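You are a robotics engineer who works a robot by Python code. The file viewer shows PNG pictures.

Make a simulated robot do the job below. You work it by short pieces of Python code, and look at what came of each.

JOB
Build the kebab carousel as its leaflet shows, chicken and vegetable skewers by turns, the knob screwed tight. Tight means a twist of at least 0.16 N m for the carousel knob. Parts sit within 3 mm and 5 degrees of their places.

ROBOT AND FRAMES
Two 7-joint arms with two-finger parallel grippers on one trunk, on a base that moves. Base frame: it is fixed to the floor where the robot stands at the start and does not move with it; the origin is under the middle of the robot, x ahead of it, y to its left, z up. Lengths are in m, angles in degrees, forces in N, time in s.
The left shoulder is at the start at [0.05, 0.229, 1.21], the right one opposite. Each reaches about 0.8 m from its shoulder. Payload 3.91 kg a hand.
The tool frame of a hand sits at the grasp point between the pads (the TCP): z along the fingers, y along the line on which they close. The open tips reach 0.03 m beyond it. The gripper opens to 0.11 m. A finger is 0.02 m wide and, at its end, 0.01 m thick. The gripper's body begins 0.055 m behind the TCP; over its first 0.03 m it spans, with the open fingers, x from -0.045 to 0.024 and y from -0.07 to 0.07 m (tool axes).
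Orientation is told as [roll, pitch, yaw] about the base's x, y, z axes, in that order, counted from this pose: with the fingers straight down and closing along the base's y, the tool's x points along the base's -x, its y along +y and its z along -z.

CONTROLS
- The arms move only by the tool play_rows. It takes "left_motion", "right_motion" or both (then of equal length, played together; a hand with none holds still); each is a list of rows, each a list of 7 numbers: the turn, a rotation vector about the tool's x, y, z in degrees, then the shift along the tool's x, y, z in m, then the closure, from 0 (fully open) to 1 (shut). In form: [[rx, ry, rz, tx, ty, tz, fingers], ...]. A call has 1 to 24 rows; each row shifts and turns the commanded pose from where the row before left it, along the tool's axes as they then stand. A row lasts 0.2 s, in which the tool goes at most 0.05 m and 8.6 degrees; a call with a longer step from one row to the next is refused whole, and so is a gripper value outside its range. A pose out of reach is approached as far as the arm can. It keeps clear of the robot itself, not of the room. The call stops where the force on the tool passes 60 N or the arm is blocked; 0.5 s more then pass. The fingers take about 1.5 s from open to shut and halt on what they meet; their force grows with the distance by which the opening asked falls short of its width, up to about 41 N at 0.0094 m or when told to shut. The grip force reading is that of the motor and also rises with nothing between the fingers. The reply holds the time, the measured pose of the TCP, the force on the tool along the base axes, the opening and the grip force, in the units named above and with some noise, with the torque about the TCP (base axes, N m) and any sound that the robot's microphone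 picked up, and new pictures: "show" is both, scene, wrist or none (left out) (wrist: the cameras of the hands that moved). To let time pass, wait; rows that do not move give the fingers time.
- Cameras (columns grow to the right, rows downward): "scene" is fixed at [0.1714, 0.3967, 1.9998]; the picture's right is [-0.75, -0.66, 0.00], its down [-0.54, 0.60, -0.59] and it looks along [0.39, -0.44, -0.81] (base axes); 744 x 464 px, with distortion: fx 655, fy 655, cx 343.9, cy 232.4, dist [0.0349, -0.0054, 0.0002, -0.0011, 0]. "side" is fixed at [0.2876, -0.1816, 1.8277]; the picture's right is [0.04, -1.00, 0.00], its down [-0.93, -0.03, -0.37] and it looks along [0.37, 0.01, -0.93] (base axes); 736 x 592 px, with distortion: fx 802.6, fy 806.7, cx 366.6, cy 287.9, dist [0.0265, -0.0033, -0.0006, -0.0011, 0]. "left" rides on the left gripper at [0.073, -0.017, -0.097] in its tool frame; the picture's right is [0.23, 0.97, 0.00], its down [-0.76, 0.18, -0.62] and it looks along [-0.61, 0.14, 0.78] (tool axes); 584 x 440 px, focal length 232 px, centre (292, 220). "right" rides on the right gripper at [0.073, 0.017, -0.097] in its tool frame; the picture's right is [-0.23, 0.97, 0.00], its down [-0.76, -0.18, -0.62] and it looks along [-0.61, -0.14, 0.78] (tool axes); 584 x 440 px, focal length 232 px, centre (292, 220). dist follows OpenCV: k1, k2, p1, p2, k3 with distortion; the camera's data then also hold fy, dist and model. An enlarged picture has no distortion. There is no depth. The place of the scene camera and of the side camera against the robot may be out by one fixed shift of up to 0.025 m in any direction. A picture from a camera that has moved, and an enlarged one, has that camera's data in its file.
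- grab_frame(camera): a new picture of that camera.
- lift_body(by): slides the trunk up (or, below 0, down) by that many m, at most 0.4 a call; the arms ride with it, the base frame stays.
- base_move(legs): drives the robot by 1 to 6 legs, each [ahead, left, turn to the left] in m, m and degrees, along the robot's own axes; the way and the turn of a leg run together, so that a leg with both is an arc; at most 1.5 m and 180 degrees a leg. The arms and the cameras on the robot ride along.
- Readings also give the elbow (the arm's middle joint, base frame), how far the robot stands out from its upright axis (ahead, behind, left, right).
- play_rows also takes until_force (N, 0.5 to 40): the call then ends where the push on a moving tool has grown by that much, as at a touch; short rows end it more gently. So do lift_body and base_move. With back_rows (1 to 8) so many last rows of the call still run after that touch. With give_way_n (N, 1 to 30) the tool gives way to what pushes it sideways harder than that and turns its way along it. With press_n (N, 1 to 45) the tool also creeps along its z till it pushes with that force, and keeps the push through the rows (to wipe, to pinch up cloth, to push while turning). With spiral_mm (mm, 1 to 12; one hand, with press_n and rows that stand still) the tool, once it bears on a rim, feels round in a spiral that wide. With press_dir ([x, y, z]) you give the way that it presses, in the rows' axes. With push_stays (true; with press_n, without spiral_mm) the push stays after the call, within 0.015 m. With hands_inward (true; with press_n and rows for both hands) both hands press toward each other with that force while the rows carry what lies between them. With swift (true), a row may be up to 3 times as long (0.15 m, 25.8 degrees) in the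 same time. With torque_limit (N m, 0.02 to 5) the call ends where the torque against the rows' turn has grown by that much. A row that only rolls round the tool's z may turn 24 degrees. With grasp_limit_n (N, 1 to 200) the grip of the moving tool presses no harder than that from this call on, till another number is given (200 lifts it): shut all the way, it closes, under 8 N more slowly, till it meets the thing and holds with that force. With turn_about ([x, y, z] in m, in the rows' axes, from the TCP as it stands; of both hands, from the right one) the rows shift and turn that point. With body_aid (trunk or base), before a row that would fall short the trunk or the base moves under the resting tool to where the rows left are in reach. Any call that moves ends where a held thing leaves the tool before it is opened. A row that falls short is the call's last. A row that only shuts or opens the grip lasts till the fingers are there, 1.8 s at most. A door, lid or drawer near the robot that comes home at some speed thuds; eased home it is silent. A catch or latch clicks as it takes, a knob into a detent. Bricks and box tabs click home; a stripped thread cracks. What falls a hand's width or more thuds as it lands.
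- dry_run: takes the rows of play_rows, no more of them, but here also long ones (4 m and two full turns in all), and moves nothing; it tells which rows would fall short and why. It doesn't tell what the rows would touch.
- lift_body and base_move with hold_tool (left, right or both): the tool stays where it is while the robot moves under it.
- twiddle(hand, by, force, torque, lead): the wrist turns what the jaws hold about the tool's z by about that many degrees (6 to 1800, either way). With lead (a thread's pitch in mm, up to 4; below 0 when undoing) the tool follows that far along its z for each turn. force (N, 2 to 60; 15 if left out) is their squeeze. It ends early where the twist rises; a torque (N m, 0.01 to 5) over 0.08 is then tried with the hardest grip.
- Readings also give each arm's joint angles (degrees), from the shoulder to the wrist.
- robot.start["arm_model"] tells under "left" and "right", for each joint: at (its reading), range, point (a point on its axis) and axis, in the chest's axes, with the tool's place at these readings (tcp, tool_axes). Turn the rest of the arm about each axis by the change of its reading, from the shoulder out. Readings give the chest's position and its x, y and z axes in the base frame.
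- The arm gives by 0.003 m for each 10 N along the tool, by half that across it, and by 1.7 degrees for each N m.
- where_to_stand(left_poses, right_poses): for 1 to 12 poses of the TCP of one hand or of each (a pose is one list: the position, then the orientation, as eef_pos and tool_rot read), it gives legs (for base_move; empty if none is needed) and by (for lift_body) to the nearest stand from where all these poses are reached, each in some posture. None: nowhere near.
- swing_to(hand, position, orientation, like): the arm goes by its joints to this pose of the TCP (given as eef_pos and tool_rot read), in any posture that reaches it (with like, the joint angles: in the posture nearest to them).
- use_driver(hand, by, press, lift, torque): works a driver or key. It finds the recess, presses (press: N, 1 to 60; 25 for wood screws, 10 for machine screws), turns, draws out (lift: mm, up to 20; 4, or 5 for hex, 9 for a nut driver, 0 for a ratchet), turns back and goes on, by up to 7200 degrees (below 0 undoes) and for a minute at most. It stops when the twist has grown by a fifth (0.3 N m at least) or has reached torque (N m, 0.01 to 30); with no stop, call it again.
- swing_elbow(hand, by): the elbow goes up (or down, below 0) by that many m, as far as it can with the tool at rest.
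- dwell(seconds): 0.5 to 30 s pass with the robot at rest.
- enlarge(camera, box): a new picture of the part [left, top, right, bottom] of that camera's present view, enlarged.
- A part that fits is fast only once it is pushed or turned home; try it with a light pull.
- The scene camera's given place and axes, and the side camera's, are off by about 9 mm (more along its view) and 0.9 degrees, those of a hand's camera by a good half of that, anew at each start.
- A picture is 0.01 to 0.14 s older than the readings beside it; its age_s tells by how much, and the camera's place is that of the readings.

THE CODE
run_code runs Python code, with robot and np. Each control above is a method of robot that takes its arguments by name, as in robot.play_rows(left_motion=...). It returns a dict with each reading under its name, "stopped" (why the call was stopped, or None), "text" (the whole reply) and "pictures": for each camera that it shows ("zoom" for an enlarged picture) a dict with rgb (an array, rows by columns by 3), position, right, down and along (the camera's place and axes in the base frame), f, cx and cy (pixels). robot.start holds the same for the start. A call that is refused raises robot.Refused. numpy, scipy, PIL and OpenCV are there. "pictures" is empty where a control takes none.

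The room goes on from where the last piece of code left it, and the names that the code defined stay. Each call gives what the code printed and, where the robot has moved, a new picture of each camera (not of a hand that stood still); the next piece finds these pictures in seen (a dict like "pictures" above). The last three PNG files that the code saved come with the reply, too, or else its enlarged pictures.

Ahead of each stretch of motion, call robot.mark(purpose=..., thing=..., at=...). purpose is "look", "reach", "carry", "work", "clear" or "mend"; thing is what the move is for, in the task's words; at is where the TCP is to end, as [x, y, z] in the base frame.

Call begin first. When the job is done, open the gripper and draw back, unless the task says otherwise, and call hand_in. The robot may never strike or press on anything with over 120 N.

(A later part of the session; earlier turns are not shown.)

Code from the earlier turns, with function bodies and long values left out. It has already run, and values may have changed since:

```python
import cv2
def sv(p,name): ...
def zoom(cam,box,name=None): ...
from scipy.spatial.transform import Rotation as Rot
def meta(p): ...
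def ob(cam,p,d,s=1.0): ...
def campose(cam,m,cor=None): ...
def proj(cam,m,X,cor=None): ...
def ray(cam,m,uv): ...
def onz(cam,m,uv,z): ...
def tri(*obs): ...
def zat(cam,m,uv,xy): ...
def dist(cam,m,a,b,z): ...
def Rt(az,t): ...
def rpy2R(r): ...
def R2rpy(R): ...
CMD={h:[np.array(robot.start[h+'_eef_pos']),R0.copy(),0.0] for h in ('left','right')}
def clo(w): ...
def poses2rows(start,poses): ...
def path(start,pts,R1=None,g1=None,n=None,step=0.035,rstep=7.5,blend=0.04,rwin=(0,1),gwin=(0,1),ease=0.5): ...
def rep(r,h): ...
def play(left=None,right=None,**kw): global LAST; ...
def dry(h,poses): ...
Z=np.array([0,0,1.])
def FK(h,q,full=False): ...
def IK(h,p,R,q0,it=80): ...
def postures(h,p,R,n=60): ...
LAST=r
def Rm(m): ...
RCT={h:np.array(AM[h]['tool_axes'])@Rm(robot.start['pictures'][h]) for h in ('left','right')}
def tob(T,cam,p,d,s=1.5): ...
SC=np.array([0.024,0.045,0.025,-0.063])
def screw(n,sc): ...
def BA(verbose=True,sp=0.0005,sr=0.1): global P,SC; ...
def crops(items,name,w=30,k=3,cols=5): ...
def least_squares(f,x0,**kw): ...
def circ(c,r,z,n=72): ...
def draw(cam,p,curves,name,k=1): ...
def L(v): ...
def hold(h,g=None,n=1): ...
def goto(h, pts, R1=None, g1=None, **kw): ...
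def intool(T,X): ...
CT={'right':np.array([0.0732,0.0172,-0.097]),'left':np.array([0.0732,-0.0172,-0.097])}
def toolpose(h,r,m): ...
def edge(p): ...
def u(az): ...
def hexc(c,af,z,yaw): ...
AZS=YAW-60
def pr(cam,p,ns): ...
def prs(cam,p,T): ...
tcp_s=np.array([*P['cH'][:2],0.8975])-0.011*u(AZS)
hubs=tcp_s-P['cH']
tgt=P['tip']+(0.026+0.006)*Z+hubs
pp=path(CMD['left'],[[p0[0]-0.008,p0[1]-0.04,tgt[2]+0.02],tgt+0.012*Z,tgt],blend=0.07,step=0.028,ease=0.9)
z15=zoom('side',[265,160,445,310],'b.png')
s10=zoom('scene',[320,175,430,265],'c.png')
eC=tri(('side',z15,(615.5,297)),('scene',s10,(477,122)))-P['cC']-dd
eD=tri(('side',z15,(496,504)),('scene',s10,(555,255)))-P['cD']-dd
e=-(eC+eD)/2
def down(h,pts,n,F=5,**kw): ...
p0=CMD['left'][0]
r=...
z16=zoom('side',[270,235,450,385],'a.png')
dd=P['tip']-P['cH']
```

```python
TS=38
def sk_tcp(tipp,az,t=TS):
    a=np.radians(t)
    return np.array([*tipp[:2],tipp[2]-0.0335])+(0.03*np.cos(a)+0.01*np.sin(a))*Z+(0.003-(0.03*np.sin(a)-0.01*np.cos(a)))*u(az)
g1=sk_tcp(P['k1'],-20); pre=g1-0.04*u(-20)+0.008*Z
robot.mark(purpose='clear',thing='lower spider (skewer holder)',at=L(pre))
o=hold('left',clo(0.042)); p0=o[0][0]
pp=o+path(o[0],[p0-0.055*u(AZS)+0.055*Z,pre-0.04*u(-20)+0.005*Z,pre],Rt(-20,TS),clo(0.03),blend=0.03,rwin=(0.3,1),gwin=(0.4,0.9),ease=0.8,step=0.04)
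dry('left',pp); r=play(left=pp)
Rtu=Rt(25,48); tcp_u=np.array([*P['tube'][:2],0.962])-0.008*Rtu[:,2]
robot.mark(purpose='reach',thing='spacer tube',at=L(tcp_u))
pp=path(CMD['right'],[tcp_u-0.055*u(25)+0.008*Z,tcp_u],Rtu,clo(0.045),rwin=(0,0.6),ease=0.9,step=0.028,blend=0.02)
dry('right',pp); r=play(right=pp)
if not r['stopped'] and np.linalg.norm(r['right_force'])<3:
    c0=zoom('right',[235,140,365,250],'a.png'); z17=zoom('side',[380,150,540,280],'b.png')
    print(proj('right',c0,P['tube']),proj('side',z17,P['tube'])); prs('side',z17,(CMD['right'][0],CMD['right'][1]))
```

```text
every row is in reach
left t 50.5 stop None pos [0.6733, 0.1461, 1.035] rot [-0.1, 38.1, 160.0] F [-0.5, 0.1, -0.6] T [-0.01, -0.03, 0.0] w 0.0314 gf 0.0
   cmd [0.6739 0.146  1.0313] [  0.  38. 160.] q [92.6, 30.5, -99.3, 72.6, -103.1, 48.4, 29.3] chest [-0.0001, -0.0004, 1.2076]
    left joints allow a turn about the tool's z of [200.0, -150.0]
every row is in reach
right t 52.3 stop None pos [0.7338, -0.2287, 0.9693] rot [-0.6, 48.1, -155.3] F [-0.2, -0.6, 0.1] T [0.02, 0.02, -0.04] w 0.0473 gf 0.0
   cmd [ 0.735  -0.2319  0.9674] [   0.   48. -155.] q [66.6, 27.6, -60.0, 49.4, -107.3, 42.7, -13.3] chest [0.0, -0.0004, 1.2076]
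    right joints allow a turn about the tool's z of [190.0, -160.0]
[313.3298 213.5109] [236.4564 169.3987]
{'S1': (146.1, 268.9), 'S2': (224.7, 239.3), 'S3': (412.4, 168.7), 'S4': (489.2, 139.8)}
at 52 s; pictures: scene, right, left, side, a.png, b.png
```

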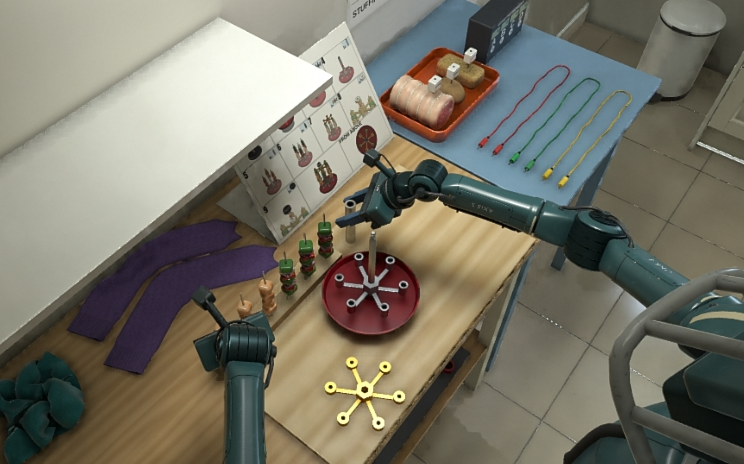

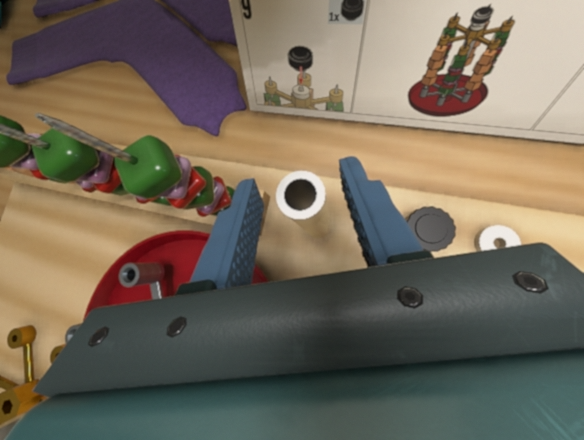

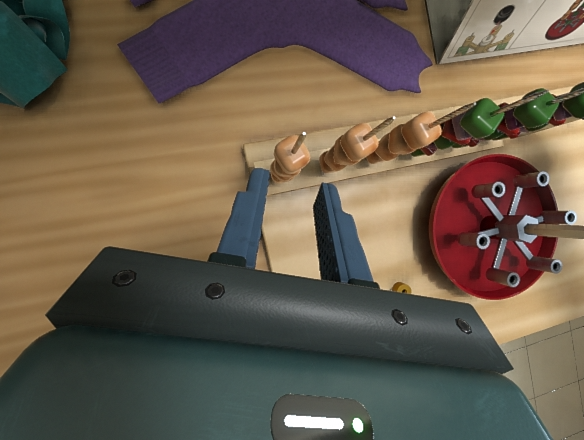

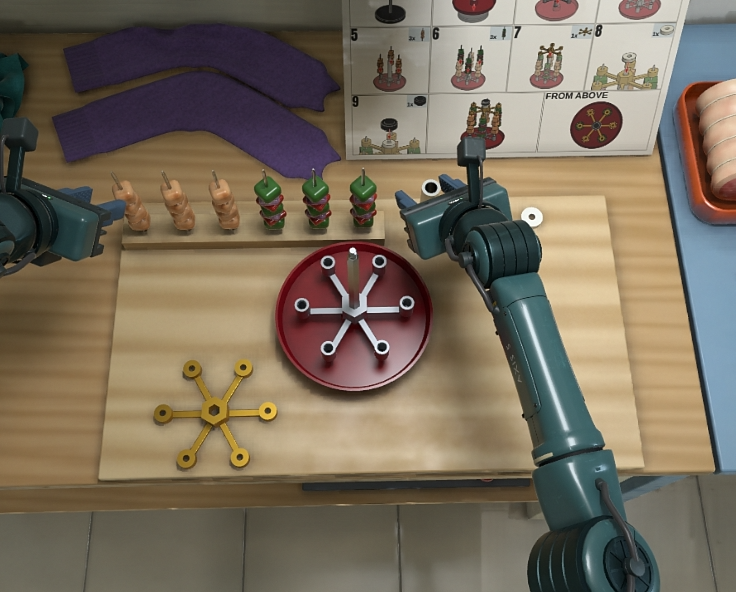

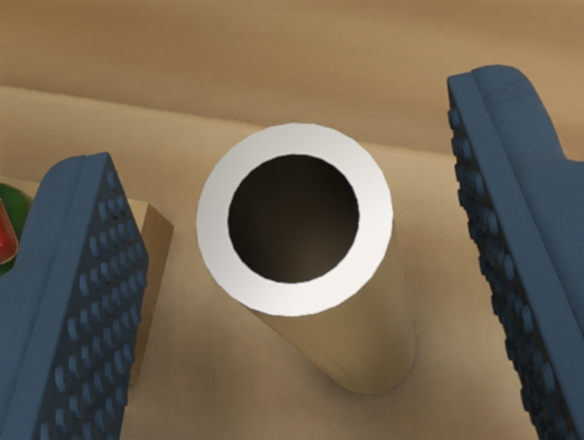

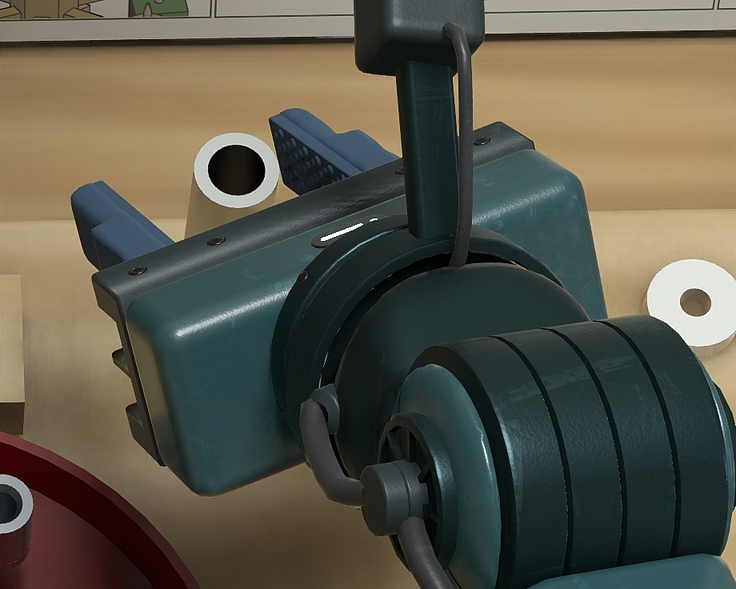

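```python
def camtool(h,m):
    R=Rm(m)@RCT[h].T; return m['position']-R@CT[h],R
def tcp_from(h,m,uv,X):
    # true TCP from one known point in the hand camera
    p,R=camtool(h,m); return p+(X-onz(h,m,uv,X[2]))
def pnp(h,obs,fixed=(),T=None):
    m0=obs[0][0] if obs else None
    p0,R0_=camtool(h,m0) if T is None else T
    pr_,Rr=np.array(LAST[h+'_eef_pos']),rpy2R(LAST[h+'_tool_rot'])
    def f(x):
        p=p0+x[:3]; dR=Rot.from_rotvec(x[3:]).as_matrix(); R=dR@R0_
        r=[(proj(h,m,p0+dR.T@(X-p))-uv)/(1+m['f']*0.00025/np.linalg.norm(X-m['position'])) for m,uv,X in obs]
        r+=[(proj(c,m,p+R@screw(n,SC))-uv)/1.5 for c,m,n,uv in fixed]
        r+=[x[:3]/0.001,x[3:]/np.radians(0.15),(p-pr_)/0.001,Rot.from_matrix(R@Rr.T).as_rotvec()/np.radians(0.15)]
        return np.concatenate(r)
    s=least_squares(f,np.zeros(6),x_scale=0.001); R=Rot.from_rotvec(s.x[3:]).as_matrix()@R0_
    print(h,'true',p0+s.x[:3],R2rpy(R).round(2),'true-cmd mm',((p0+s.x[:3]-CMD[h][0])*1000).round(1),'res',s.fun[:-12].round(1))
    return p0+s.x[:3],R
print(camtool('right',c0)[0],R2rpy(camtool('right',c0)[1]),tcp_from('right',c0,(294,219),P['tube']))
z18=zoom('side',[270,235,450,385]); s11=zoom('scene',[315,225,430,340])
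c1=zoom('right',[440,195,560,285]); c2=zoom('right',[20,90,120,170]); c3=zoom('right',[90,235,190,315])
for n in 'ABCDEF': P['C'+n]=P['c'+n]+dd
crops([(z18,proj('side',z18,P['C'+n])) for n in 'ABCDEF']+[(s11,proj('scene',s11,P['C'+n])) for n in 'ABCDEF'],'a.png',w=32,k=3,cols=6)
it=[(c1,proj('right',c1,P['wash'])),(c2,proj('right',c2,P['v3'])),(c3,proj('right',c3,P['CB']))]
print([i[1] for i in it]); crops(it,'b.png',w=60,k=2,cols=3)
```

```text
[ 0.7329 -0.2275  0.9694] [  -0.5355   48.1735 -155.1956] [ 0.734  -0.2294  0.9694]
[array([301.3272, 232.3226]), array([168.2891, 133.6686]), array([658.1578, 328.2384])]
at 52 s; pictures: a.png, b.png
```

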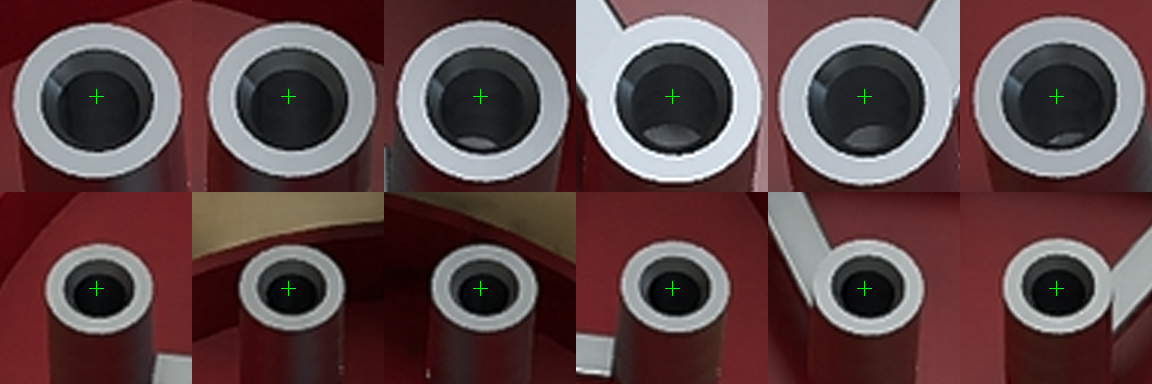

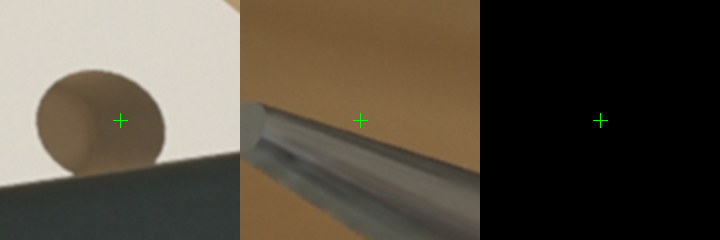

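```python
for n in 'ABCDEF': P['C'+n]=P['c'+n]+dd+[-0.00025,-0.0002,0]
p,R=pnp('right',[(c0,(294,219),P['tube']),(c1,(291.5,234.8),P['wash']),(c2,(113,137),P['v3'])],[('side',z17,'S1',(138,271)),('side',z17,'S2',(216.5,241)),('side',z17,'S4',(481.5,141))])
CMD['right'][0]=p; CMD['right'][1]=R
pp=path(CMD['right'],[tcp_u],Rtu,clo(0.03),n=2)
r=play(right=pp+[[pp[-1][0],pp[-1][1],1.0]]*2)
c4=zoom('right',[235,140,365,250],'a.png'); z19=zoom('side',[380,150,540,280],'b.png')
print(proj('side',z19,P['tube']))
```

```text
right true [ 0.734  -0.2293  0.9683] [  -0.54   48.14 -155.23] true-cmd mm [-0.9  2.6  0.9] res [-0.2 -0.7  0.1  0.   0.4 -0.1 -0.1 -0.5 -0.  -0.3 -0.5  0.1]
right t 53.9 stop None pos [0.7354, -0.233, 0.9673] rot [0.1, 48.1, -154.7] F [0.3, 0.0, 1.0] T [0.03, 0.0, 0.01] w 0.0197 gf 41.3
   cmd [ 0.735  -0.2319  0.9674] [   0.   48. -155.] q [66.7, 27.6, -60.0, 48.8, -107.1, 42.5, -14.1] chest [-0.0002, -0.0005, 1.2076]
    left_mean force [-0.56, -0.24, -0.18]
    right_mean force [-0.35, 0.43, 0.78]
    right joints allow a turn about the tool's z of [190.0, -160.0]
[236.4564 169.3987]
at 54 s; pictures: scene, right, side, a.png, b.png
```

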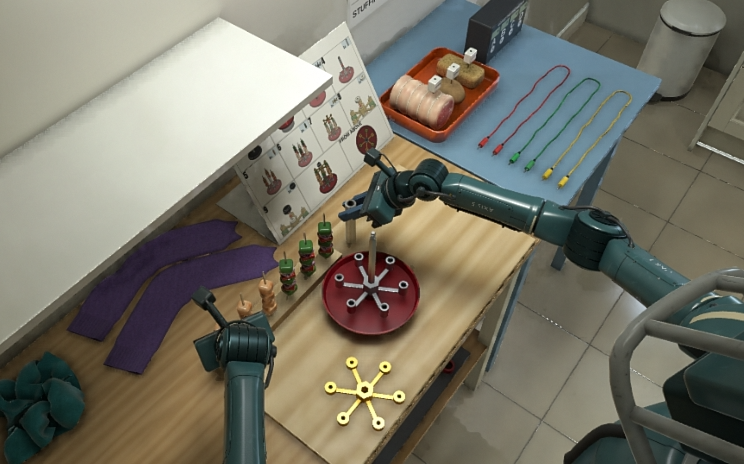

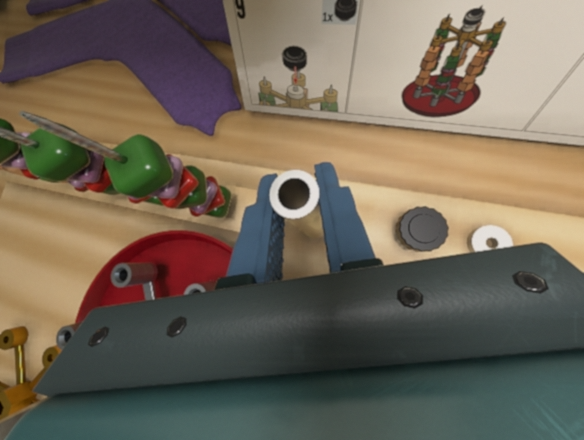

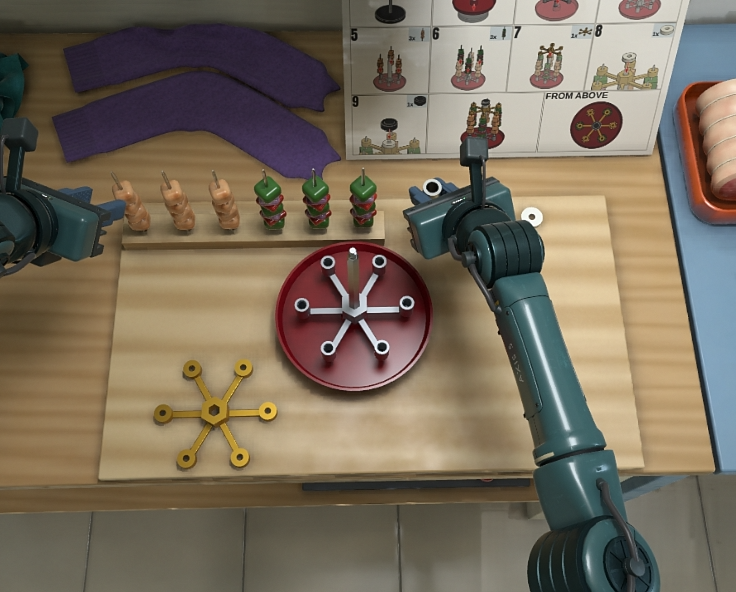

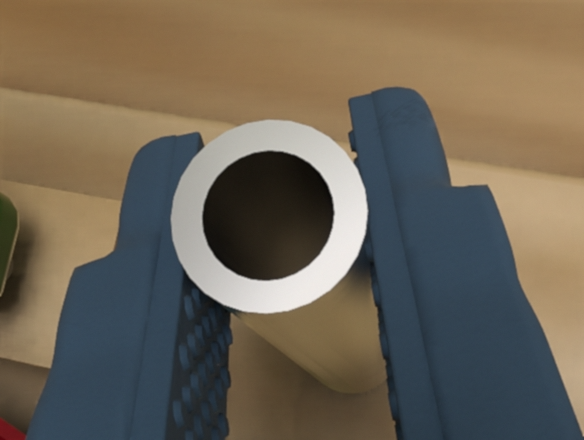

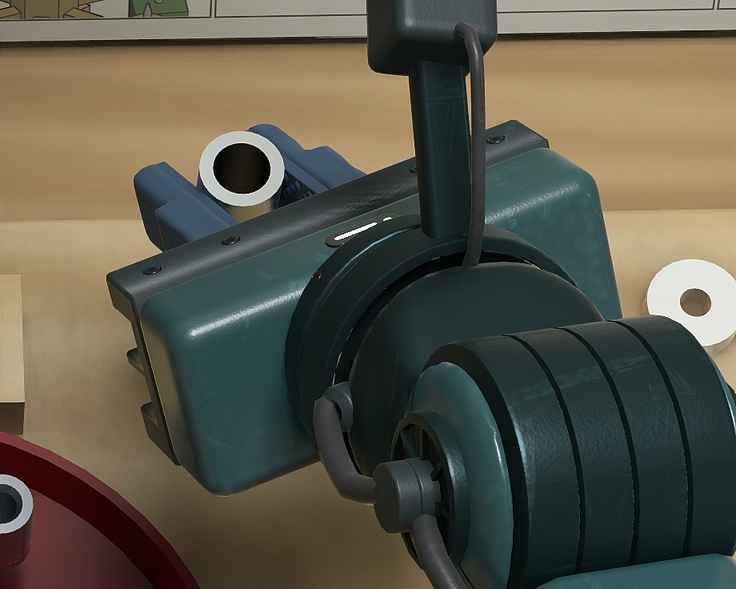

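```python
tt=onz('side',z19,(241.7,168.3),P['tube'][2]); rel_u=tcp_u-P['tube']
CMD['right'][0]=CMD['right'][0]+0.5*(tt-P['tube'])
tgt=P['tip']+(0.118+0.006)*Z+rel_u
robot.mark(purpose='carry',thing='spacer tube',at=L([tgt[0],tgt[1],1.0334]))
p0=CMD['right'][0]
pp=path(CMD['right'],[[p0[0]-0.03,p0[1]+0.005,tgt[2]+0.012],tgt+0.008*Z,tgt],blend=0.06,step=0.03,ease=1)
print(len(pp)); dry('right',pp); r=play(right=pp+pp[-1:])
top=CMD['right'][0]-rel_u
cs=[circ(top,0.011,top[2]),circ(top,0.011,top[2]-0.118)]
z20=zoom('side',[300,160,420,275]); s12=zoom('scene',[335,175,415,255]); 
draw('side',z20,cs,'a.png'); draw('scene',s12,cs,'b.png',2); c5=zoom('right',[235,140,365,250],'c.png')
```

```text
18
every row is in reach
right t 57.8 stop None pos [0.6054, -0.1474, 1.1919] rot [0.3, 48.0, -154.5] F [0.5, 0.3, 0.2] T [-0.04, -0.04, 0.01] w 0.0197 gf 41.3
   cmd [ 0.606  -0.1466  1.1914] [   0.   48. -155.] q [83.3, 39.2, -60.1, 94.8, -115.1, 72.8, 26.4] chest [0.0, -0.0006, 1.2076]
    right joints allow a turn about the tool's z of [180.0, -200.0]
at 58 s; pictures: scene, right, side, a.png, b.png, c.png
```

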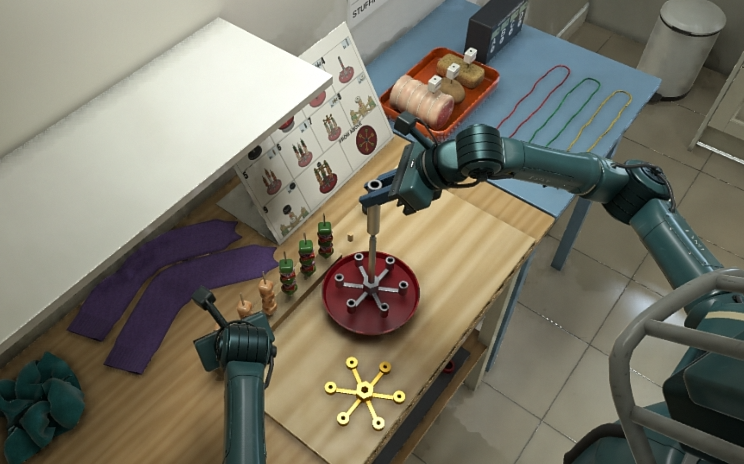

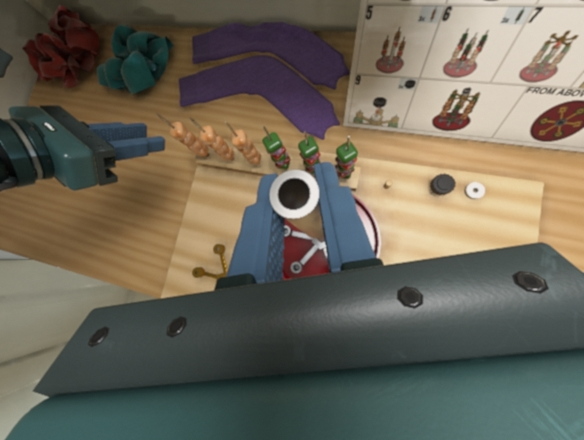

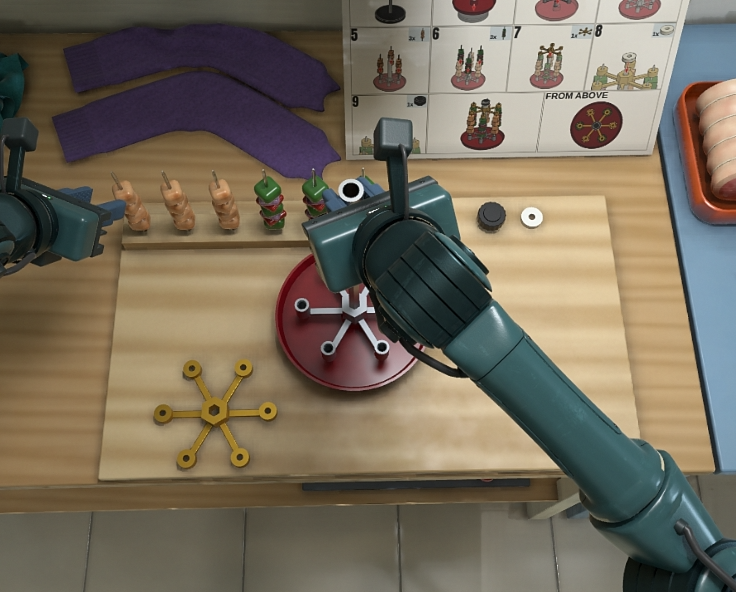

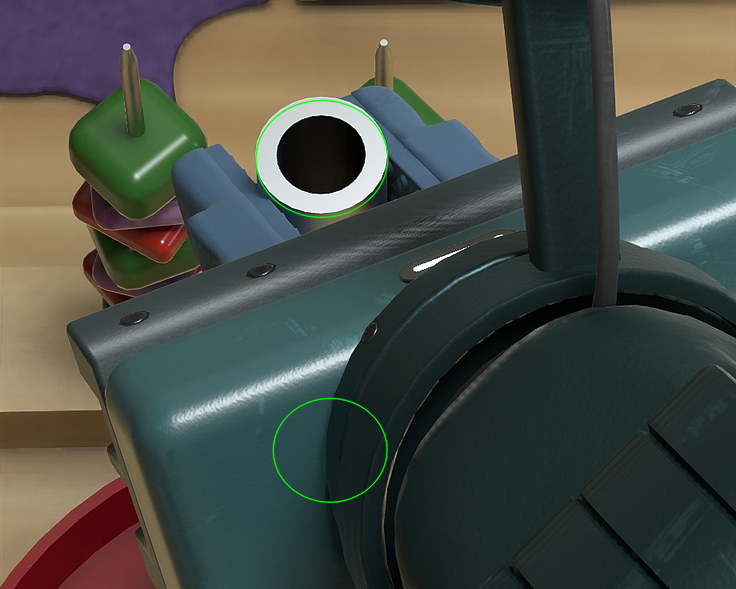

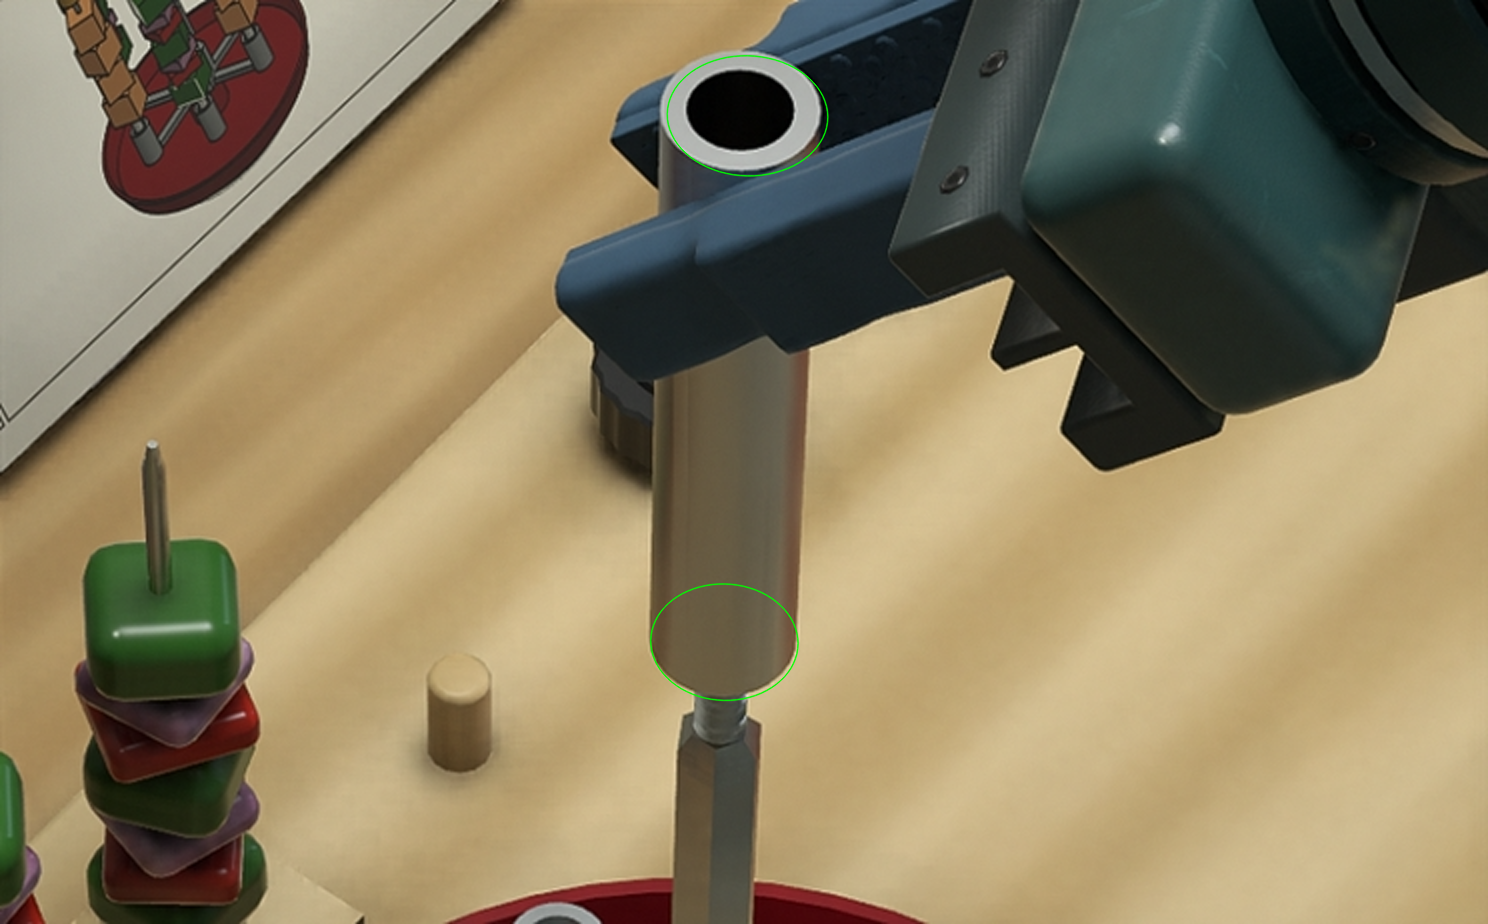

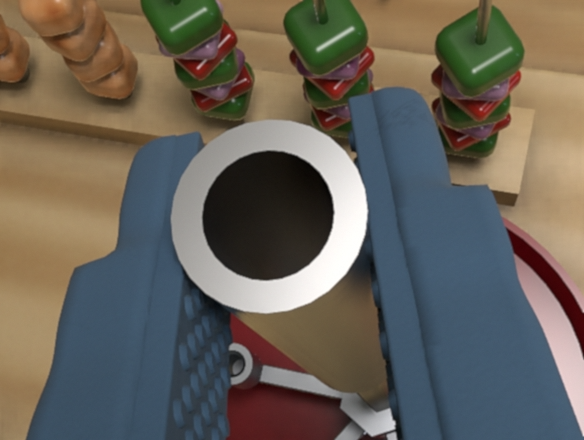

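```python
tt=tri(('side',z20,(321,154)),('scene',s12,(370,55))); e=top-tt; print(e); e[2]=0
p0=CMD['right'][0]
r=down('right',[p0+0.3*e-0.04*Z],8)
if not r['stopped'] and np.linalg.norm(r['right_force'])<3:
    r=play(right=path(CMD['right'],[p0+0.7*e-0.10*Z],n=5,ease=0.3))
    if not r['stopped'] and np.linalg.norm(r['right_force'])<4:
        r=play(right=path(CMD['right'],[p0+0.8*e-0.151*Z],n=5,ease=0.3))
        if not r['stopped'] and np.linalg.norm(r['right_force'])<4:
            r=down('right',[CMD['right'][0]-0.014*Z],7,F=5)
```

```text
[-0.0009 -0.0001 -0.0001]
right t 59.8 stop None pos [0.6049, -0.1473, 1.1507] rot [0.2, 48.0, -154.5] F [-0.8, 0.5, -0.4] T [0.0, 0.03, 0.0] w 0.0197 gf 41.8
   cmd [ 0.6057 -0.1467  1.1514] [   0.   48. -155.] q [78.6, 40.7, -61.4, 97.1, -118.4, 68.8, 27.6] chest [0.0, -0.0005, 1.2076]
    right joints allow a turn about the tool's z of [180.0, -210.0]
right t 61.2 stop None pos [0.6064, -0.1466, 1.0911] rot [0.3, 48.1, -154.6] F [0.6, -0.1, -1.4] T [-0.04, 0.02, 0.01] w 0.0197 gf 41.0
   cmd [ 0.6054 -0.1467  1.0914] [   0.   48. -155.] q [71.8, 41.9, -63.4, 98.6, -123.9, 62.7, 29.1] chest [0.0, -0.0005, 1.2076]
    right joints allow a turn about the tool's z of [180.0, -230.0]
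right t 62.6 stop None pos [0.606, -0.1465, 1.0404] rot [0.1, 47.9, -154.7] F [-0.1, 2.1, -0.1] T [0.07, -0.01, 0.0] w 0.0197 gf 41.1
   cmd [ 0.6053 -0.1467  1.0404] [   0.   48. -155.] q [66.6, 42.3, -66.1, 97.9, -128.5, 56.6, 30.3] chest [-0.0007, -0.0009, 1.211]
    right joints allow a turn about the tool's z of [180.0, -250.0]
right t 64.4 stop stopped in row 6 (right hand): the force on the tool changed by as much as was asked; the commanded pose now lies on the row's line, as far along as the tool got pos [0.604, -0.1469, 1.0349] rot [0.2, 48.1, -154.8] F [0.0, 0.0, 1.1] T [0.05, -0.08, 0.01] w 0.0197 gf 40.6
   cmd [ 0.604  -0.1469  1.0349] [   0.2   48.1 -154.8] q [65.9, 42.4, -66.1, 98.0, -129.3, 56.1, 30.6] chest [-0.0008, -0.0011, 1.2109]
    right joints allow a turn about the tool's z of [190.0, -260.0]
    stopped in row 6 (right hand) the force on the tool changed by as much as was asked; the commanded pose now lies on the row's line, as far along as the tool got
at 64 s; pictures: scene, right, side
```

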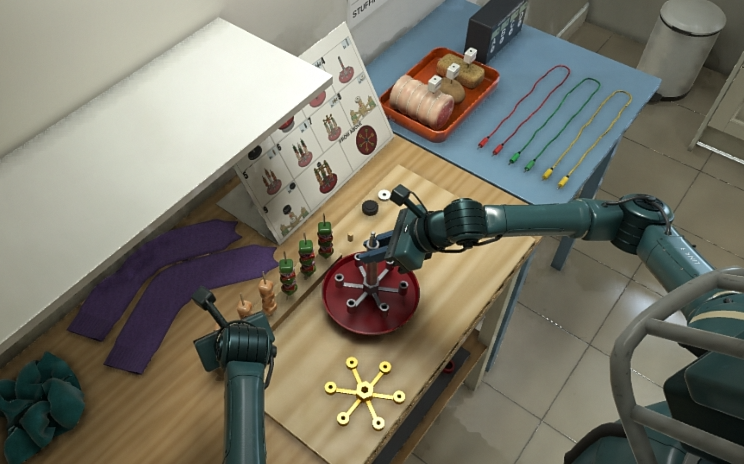

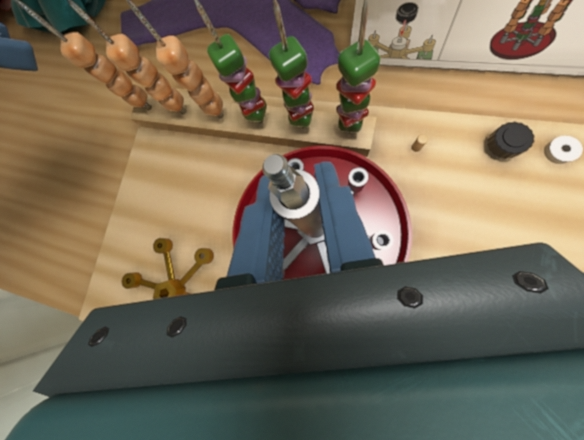

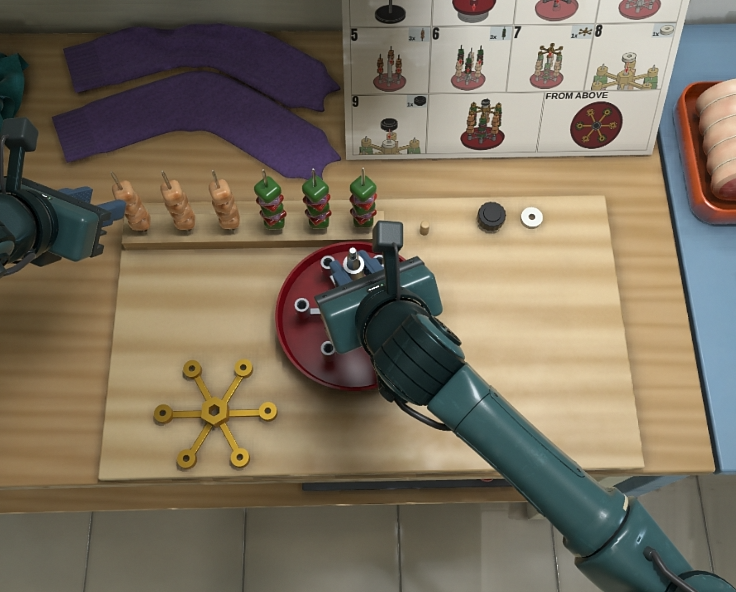

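```python
def vcam(h,p,R):
    C=R@RCT[h]; return dict(position=p+R@CT[h],right=C[:,0],down=C[:,1],along=C[:,2],f=232.5,cx=292.,cy=220.)
wait_r=np.array([0.61,-0.335,0.98]); Rw=Rt(38,48)
pr('right',vcam('right',wait_r,Rw),['CA','CC','CE'])
robot.mark(purpose='clear',thing='spacer tube',at=L(wait_r))
o=hold('right',clo(0.036)); p0=o[0][0]
pp=o+path(o[0],[p0-0.06*u(25)+0.01*Z,wait_r+[-0.035,0.06,0.03],wait_r],Rw,clo(0.03),blend=0.02,rwin=(0.3,1),gwin=(0.5,0.8),ease=0.8)
r=play(right=pp)
l8=zoom('left',[255,110,345,190],'a.png'); l9=zoom('left',[350,80,490,180]); l10=zoom('left',[455,160,584,300])
it=[(l8,'k1'),(l9,'k2'),(l9,'k3'),(l10,'CA'),(l10,'CE'),(l10,'CC')]
crops([(p,proj('left',p,P[n])) for p,n in it],'a.png',w=30,k=3,cols=6); print([proj('left',p,P[n]).round(1) for p,n in it])
z21=zoom('side',[310,235,400,305]); s13=zoom('scene',[340,222,410,300])
cs=[circ(P['tip'],0.011,1.0463),circ(P['tip'],0.011,0.9283),P['tip']]
draw('side',z21,cs,'b.png'); draw('scene',s13,cs,'c.png',2); print(LAST['left_eef_pos'],LAST['left_tool_rot'])
```

```text
{'CA': (127.0, 65.5), 'CC': (178.4, 149.1), 'CE': (72.0, 167.2)}
right t 67.3 stop None pos [0.6099, -0.3345, 0.9778] rot [-0.2, 48.0, -141.8] F [-0.1, -0.2, 0.4] T [-0.02, 0.01, -0.01] w 0.0299 gf 0.1
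   cmd [ 0.61  -0.335  0.98 ] [  -0.   48. -142.] q [57.0, 58.2, -59.5, 77.8, -82.2, 45.1, -33.6] chest [-0.0007, -0.0011, 1.2109]
    right joints allow a turn about the tool's z of [210.0, -140.0]
[array([311.3, 104.8]), array([179.4, 150.5]), array([515.9,  91.8]), array([313.7,  83.6]), array([361.1, 367.3]), array([541.2, 171.6])]
[0.673, 0.1458, 1.0349] [-0.1, 38.2, 159.9]
at 67 s; pictures: scene, right, side, a.png, b.png, c.png
```

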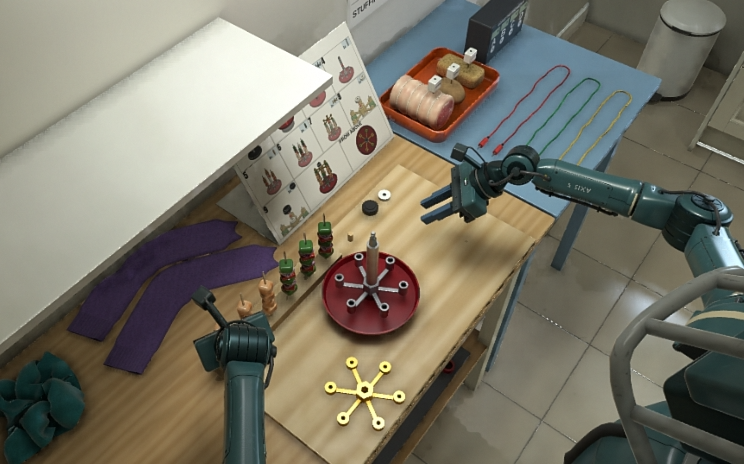

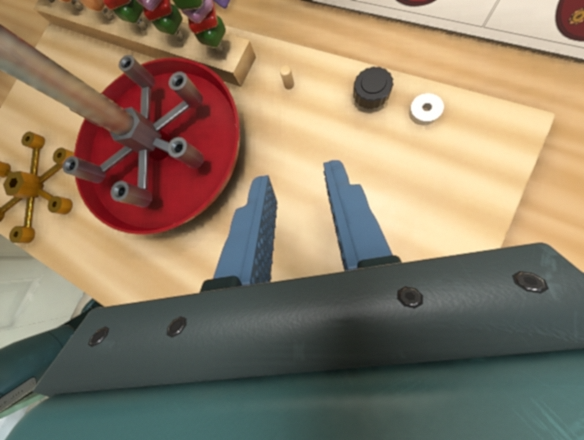

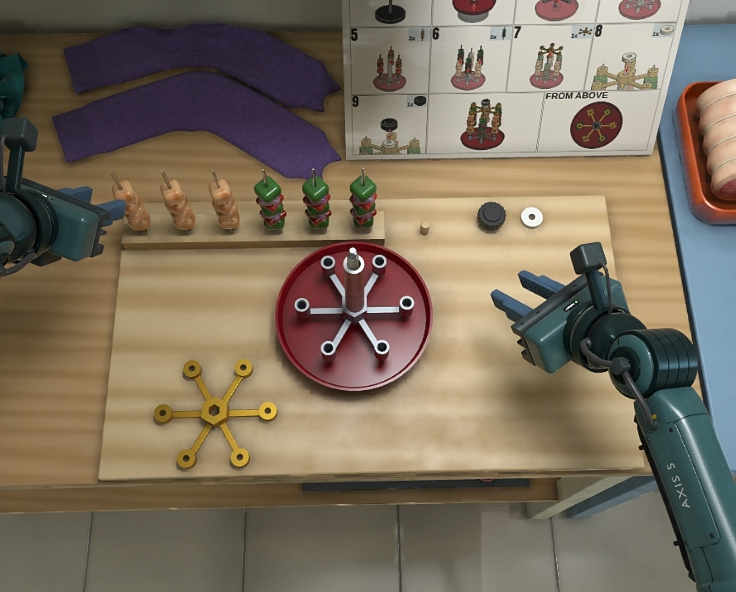

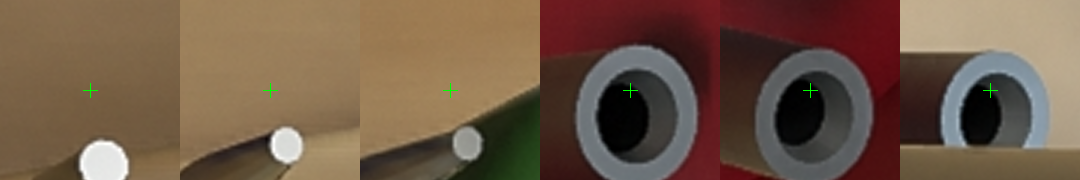

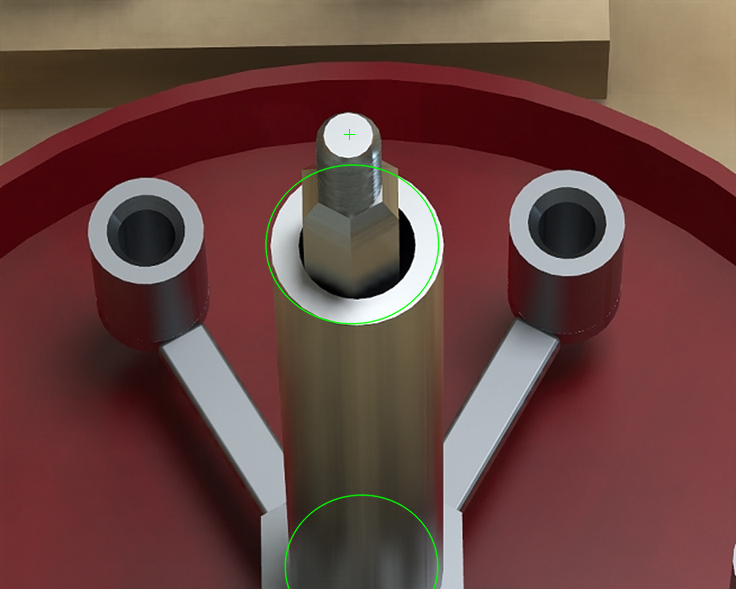

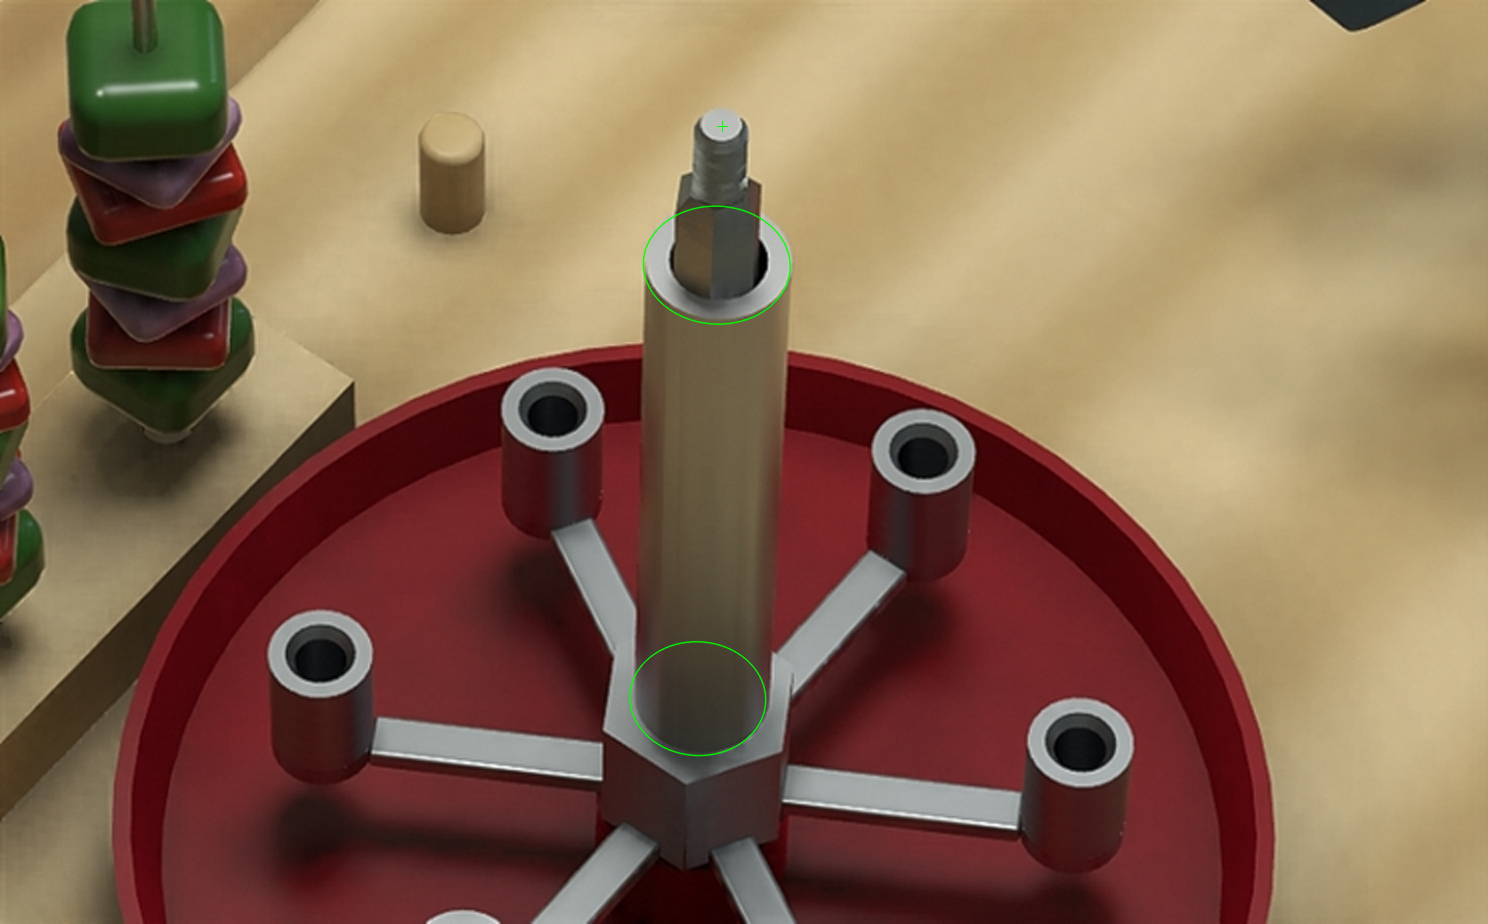

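```python
from scipy.ndimage import map_coordinates
def ringfit(cam,p,X,radii=(0.0057,0.0085),rng=0.003):
    g=cv2.GaussianBlur(p['rgb'].astype(np.float32),(0,0),0.8)
    a=np.linspace(0,2*np.pi,60,endpoint=False); U=np.stack([np.cos(a),np.sin(a),0*a],1)
    def sc(d):
        s=0
        for r_ in radii:
            A=proj(cam,p,X+d+U*(r_-0.00035)); B=proj(cam,p,X+d+U*(r_+0.00035))
            df=np.array([map_coordinates(g[...,c],A.T[::-1],order=1)-map_coordinates(g[...,c],B.T[::-1],order=1) for c in (0,1)])
            s+=np.sqrt(np.linalg.norm(df,axis=0)).mean()
        return s
    best=np.zeros(3)
    for st,n in ((rng/7,7),(0.0001,4)):
        C=[best+[i*st,j*st,0] for i in range(-n,n+1) for j in range(-n,n+1)]
        best=C[int(np.argmax([sc(d) for d in C]))]
    return X+best
def cups(ns='ABCDEF',upd=True):
    zs=zoom('side',[270,235,450,385]); ss=zoom('scene',[325,240,420,325])
    for n in ns:
        a=ringfit('side',zs,P['C'+n]); b=ringfit('scene',ss,P['C'+n]); print(n,a,'side',((a-P['C'+n])*1e3)[:2].round(1),'scene',((b-P['C'+n])*1e3)[:2].round(1))
        if upd and np.linalg.norm(a-b)<0.0008: P['C'+n]=(a+b)/2
cups()
offs=[(4.7,25),(5.5,18.3),(5.8,17.8),(2.3,8.7),(1.3,8.7),(1.7,8.3)]
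p,R=pnp('left',[(m,proj('left',m,P[n])+o,P[n]) for (m,n),o in zip(it,offs)])
CMD['left'][0]=p; CMD['left'][1]=R
robot.mark(purpose='reach',thing='chicken skewer 1',at=L(g1))
pp=path(CMD['left'],[g1],Rt(-20,TS),clo(0.016),n=4,ease=1)
r=play(left=pp)
d0=zoom('left',[245,150,345,260],'a.png')
print(proj('left',d0,camtool('left',d0)[0]+P['k1']-g1))
```

```text
A [ 0.663  -0.1099  0.9276] side [-0.1  0.2] scene [ 0.1 -0.1]
B [ 0.6669 -0.1719  0.9276] side [ 0.1 -0.1] scene [ 0.2 -0.4]
C [ 0.6152 -0.2062  0.9276] side [-0.1  0. ] scene [ 0.1 -0.4]
D [ 0.5597 -0.1784  0.9276] side [0.1 0.1] scene [ 0.3 -0.4]
E [ 0.5558 -0.1165  0.9276] side [-0.1  0.1] scene [ 0.2 -0.4]
F [ 0.6076 -0.0823  0.9276] side [0.3 0. ] scene [ 0.5 -0.4]
left true [0.6729 0.1454 1.033 ] [ -0.11  38.16 159.93] true-cmd mm [-1.  -0.7  1.7] res [ 0.9 -0.4 -0.3 -0.1 -0.8  0.1 -0.2 -0.3  0.2 -0.4  0.2  0. ]
left t 68.7 stop None pos [0.7118, 0.1318, 1.0238] rot [0.1, 38.1, 159.9] F [1.2, -0.1, -0.6] T [-0.01, 0.03, -0.02] w 0.015 gf 0.1
   cmd [0.7115 0.1324 1.0233] [ -0.  38. 160.] q [89.6, 22.0, -97.1, 56.9, -98.4, 47.2, 19.8] chest [-0.0007, -0.0011, 1.2109]
    left joints allow a turn about the tool's z of [190.0, -150.0]
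[294.7474 213.4163]
at 69 s; pictures: scene, left, side, a.png
```

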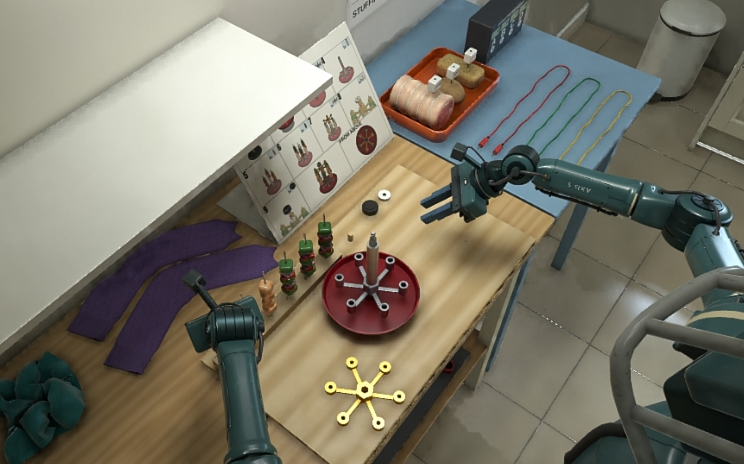

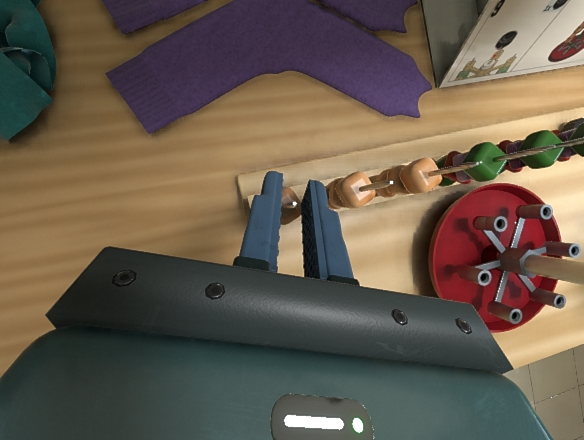

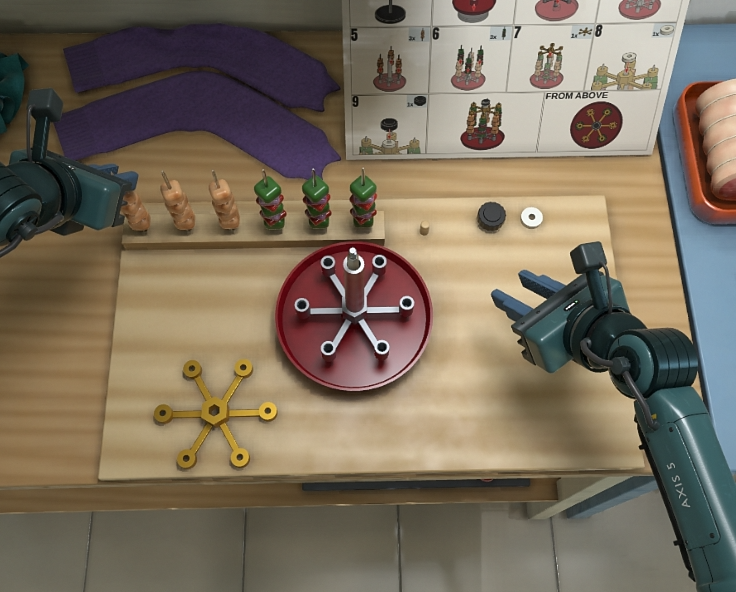

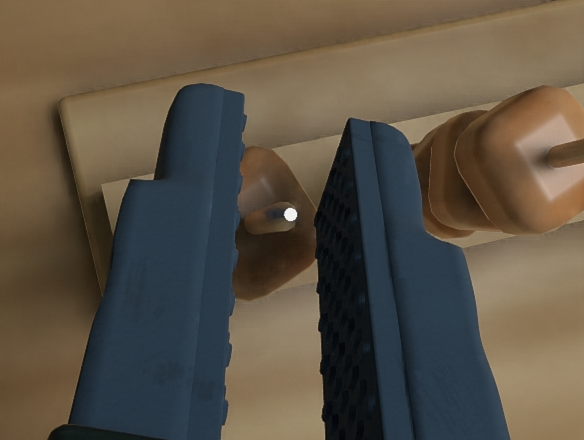

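```python
r=play(left=hold('left',1.0,3),grasp_limit_n=18)
d1=zoom('left',[245,150,345,260],'a.png')
def sk_at(xy,tipz,az,t=TS): return sk_tcp([xy[0],xy[1],tipz],az,t)
if 0.0003<r['left_grip_width']<0.006:
    tgt=sk_at(P['CC'],1.098,-37)
    robot.mark(purpose='carry',thing='chicken skewer 1',at=L(tgt-0.028*Z))
    p0=CMD['left'][0]
    up=path(CMD['left'],[p0+0.03*Z],n=4,ease=0.0)
    up=[[p0+h*Z,CMD['left'][1],1.0] for h in (0.004,0.012,0.024,0.04)]
    pp=up+path(up[-1],[p0+0.083*Z,sk_at([0.668,0.105],1.11,-22),sk_at([0.668,-0.178],1.11,-35),tgt],Rt(-37,TS),blend=0.035,ease=0.4,step=0.03,rwin=(0.1,1))
    print(len(pp)); rr=dry('left',pp)
    if 'every row' in rr['text']:
        r=play(left=pp+pp[-1:])
        d2=zoom('left',[245,150,345,260],'b.png')
        uv=proj('right',seen['right'] if 'right' in seen else robot.grab_frame(camera='right')['pictures']['right'],P['CC'])
        e1=zoom('right',[int(uv[0]-55),int(uv[1]-45),int(uv[0]+35),int(uv[1]+25)],'c.png')
```

```text
left t 70.3 stop None pos [0.7119, 0.1319, 1.0239] rot [-0.1, 38.0, 159.8] F [-0.2, 0.0, -0.5] T [0.01, -0.03, -0.01] w 0.0029 gf 16.9
   cmd [0.7115 0.1324 1.0233] [ -0.  38. 160.] q [89.6, 22.0, -97.2, 56.9, -98.5, 47.2, 19.9] chest [-0.0007, -0.0011, 1.2109]
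    left_mean force [0.2, 0.02, 0.07]
    right_mean force [-0.06, -0.06, 0.11]
    left joints allow a turn about the tool's z of [190.0, -150.0]
21
every row is in reach
left t 75.1 stop None pos [0.6095, -0.2011, 1.0941] rot [0.1, 38.2, 142.9] F [-0.4, 0.2, -1.7] T [-0.01, 0.02, 0.01] w 0.0029 gf 17.3
   cmd [ 0.6092 -0.2018  1.0943] [ -0.  38. 143.] q [95.8, -18.6, -94.0, 38.7, -96.9, 55.1, 24.7] chest [-0.0006, -0.0012, 1.2114]
    left joints allow a turn about the tool's z of [190.0, -150.0]
at 75 s; pictures: scene, left, side, a.png, b.png, c.png
```

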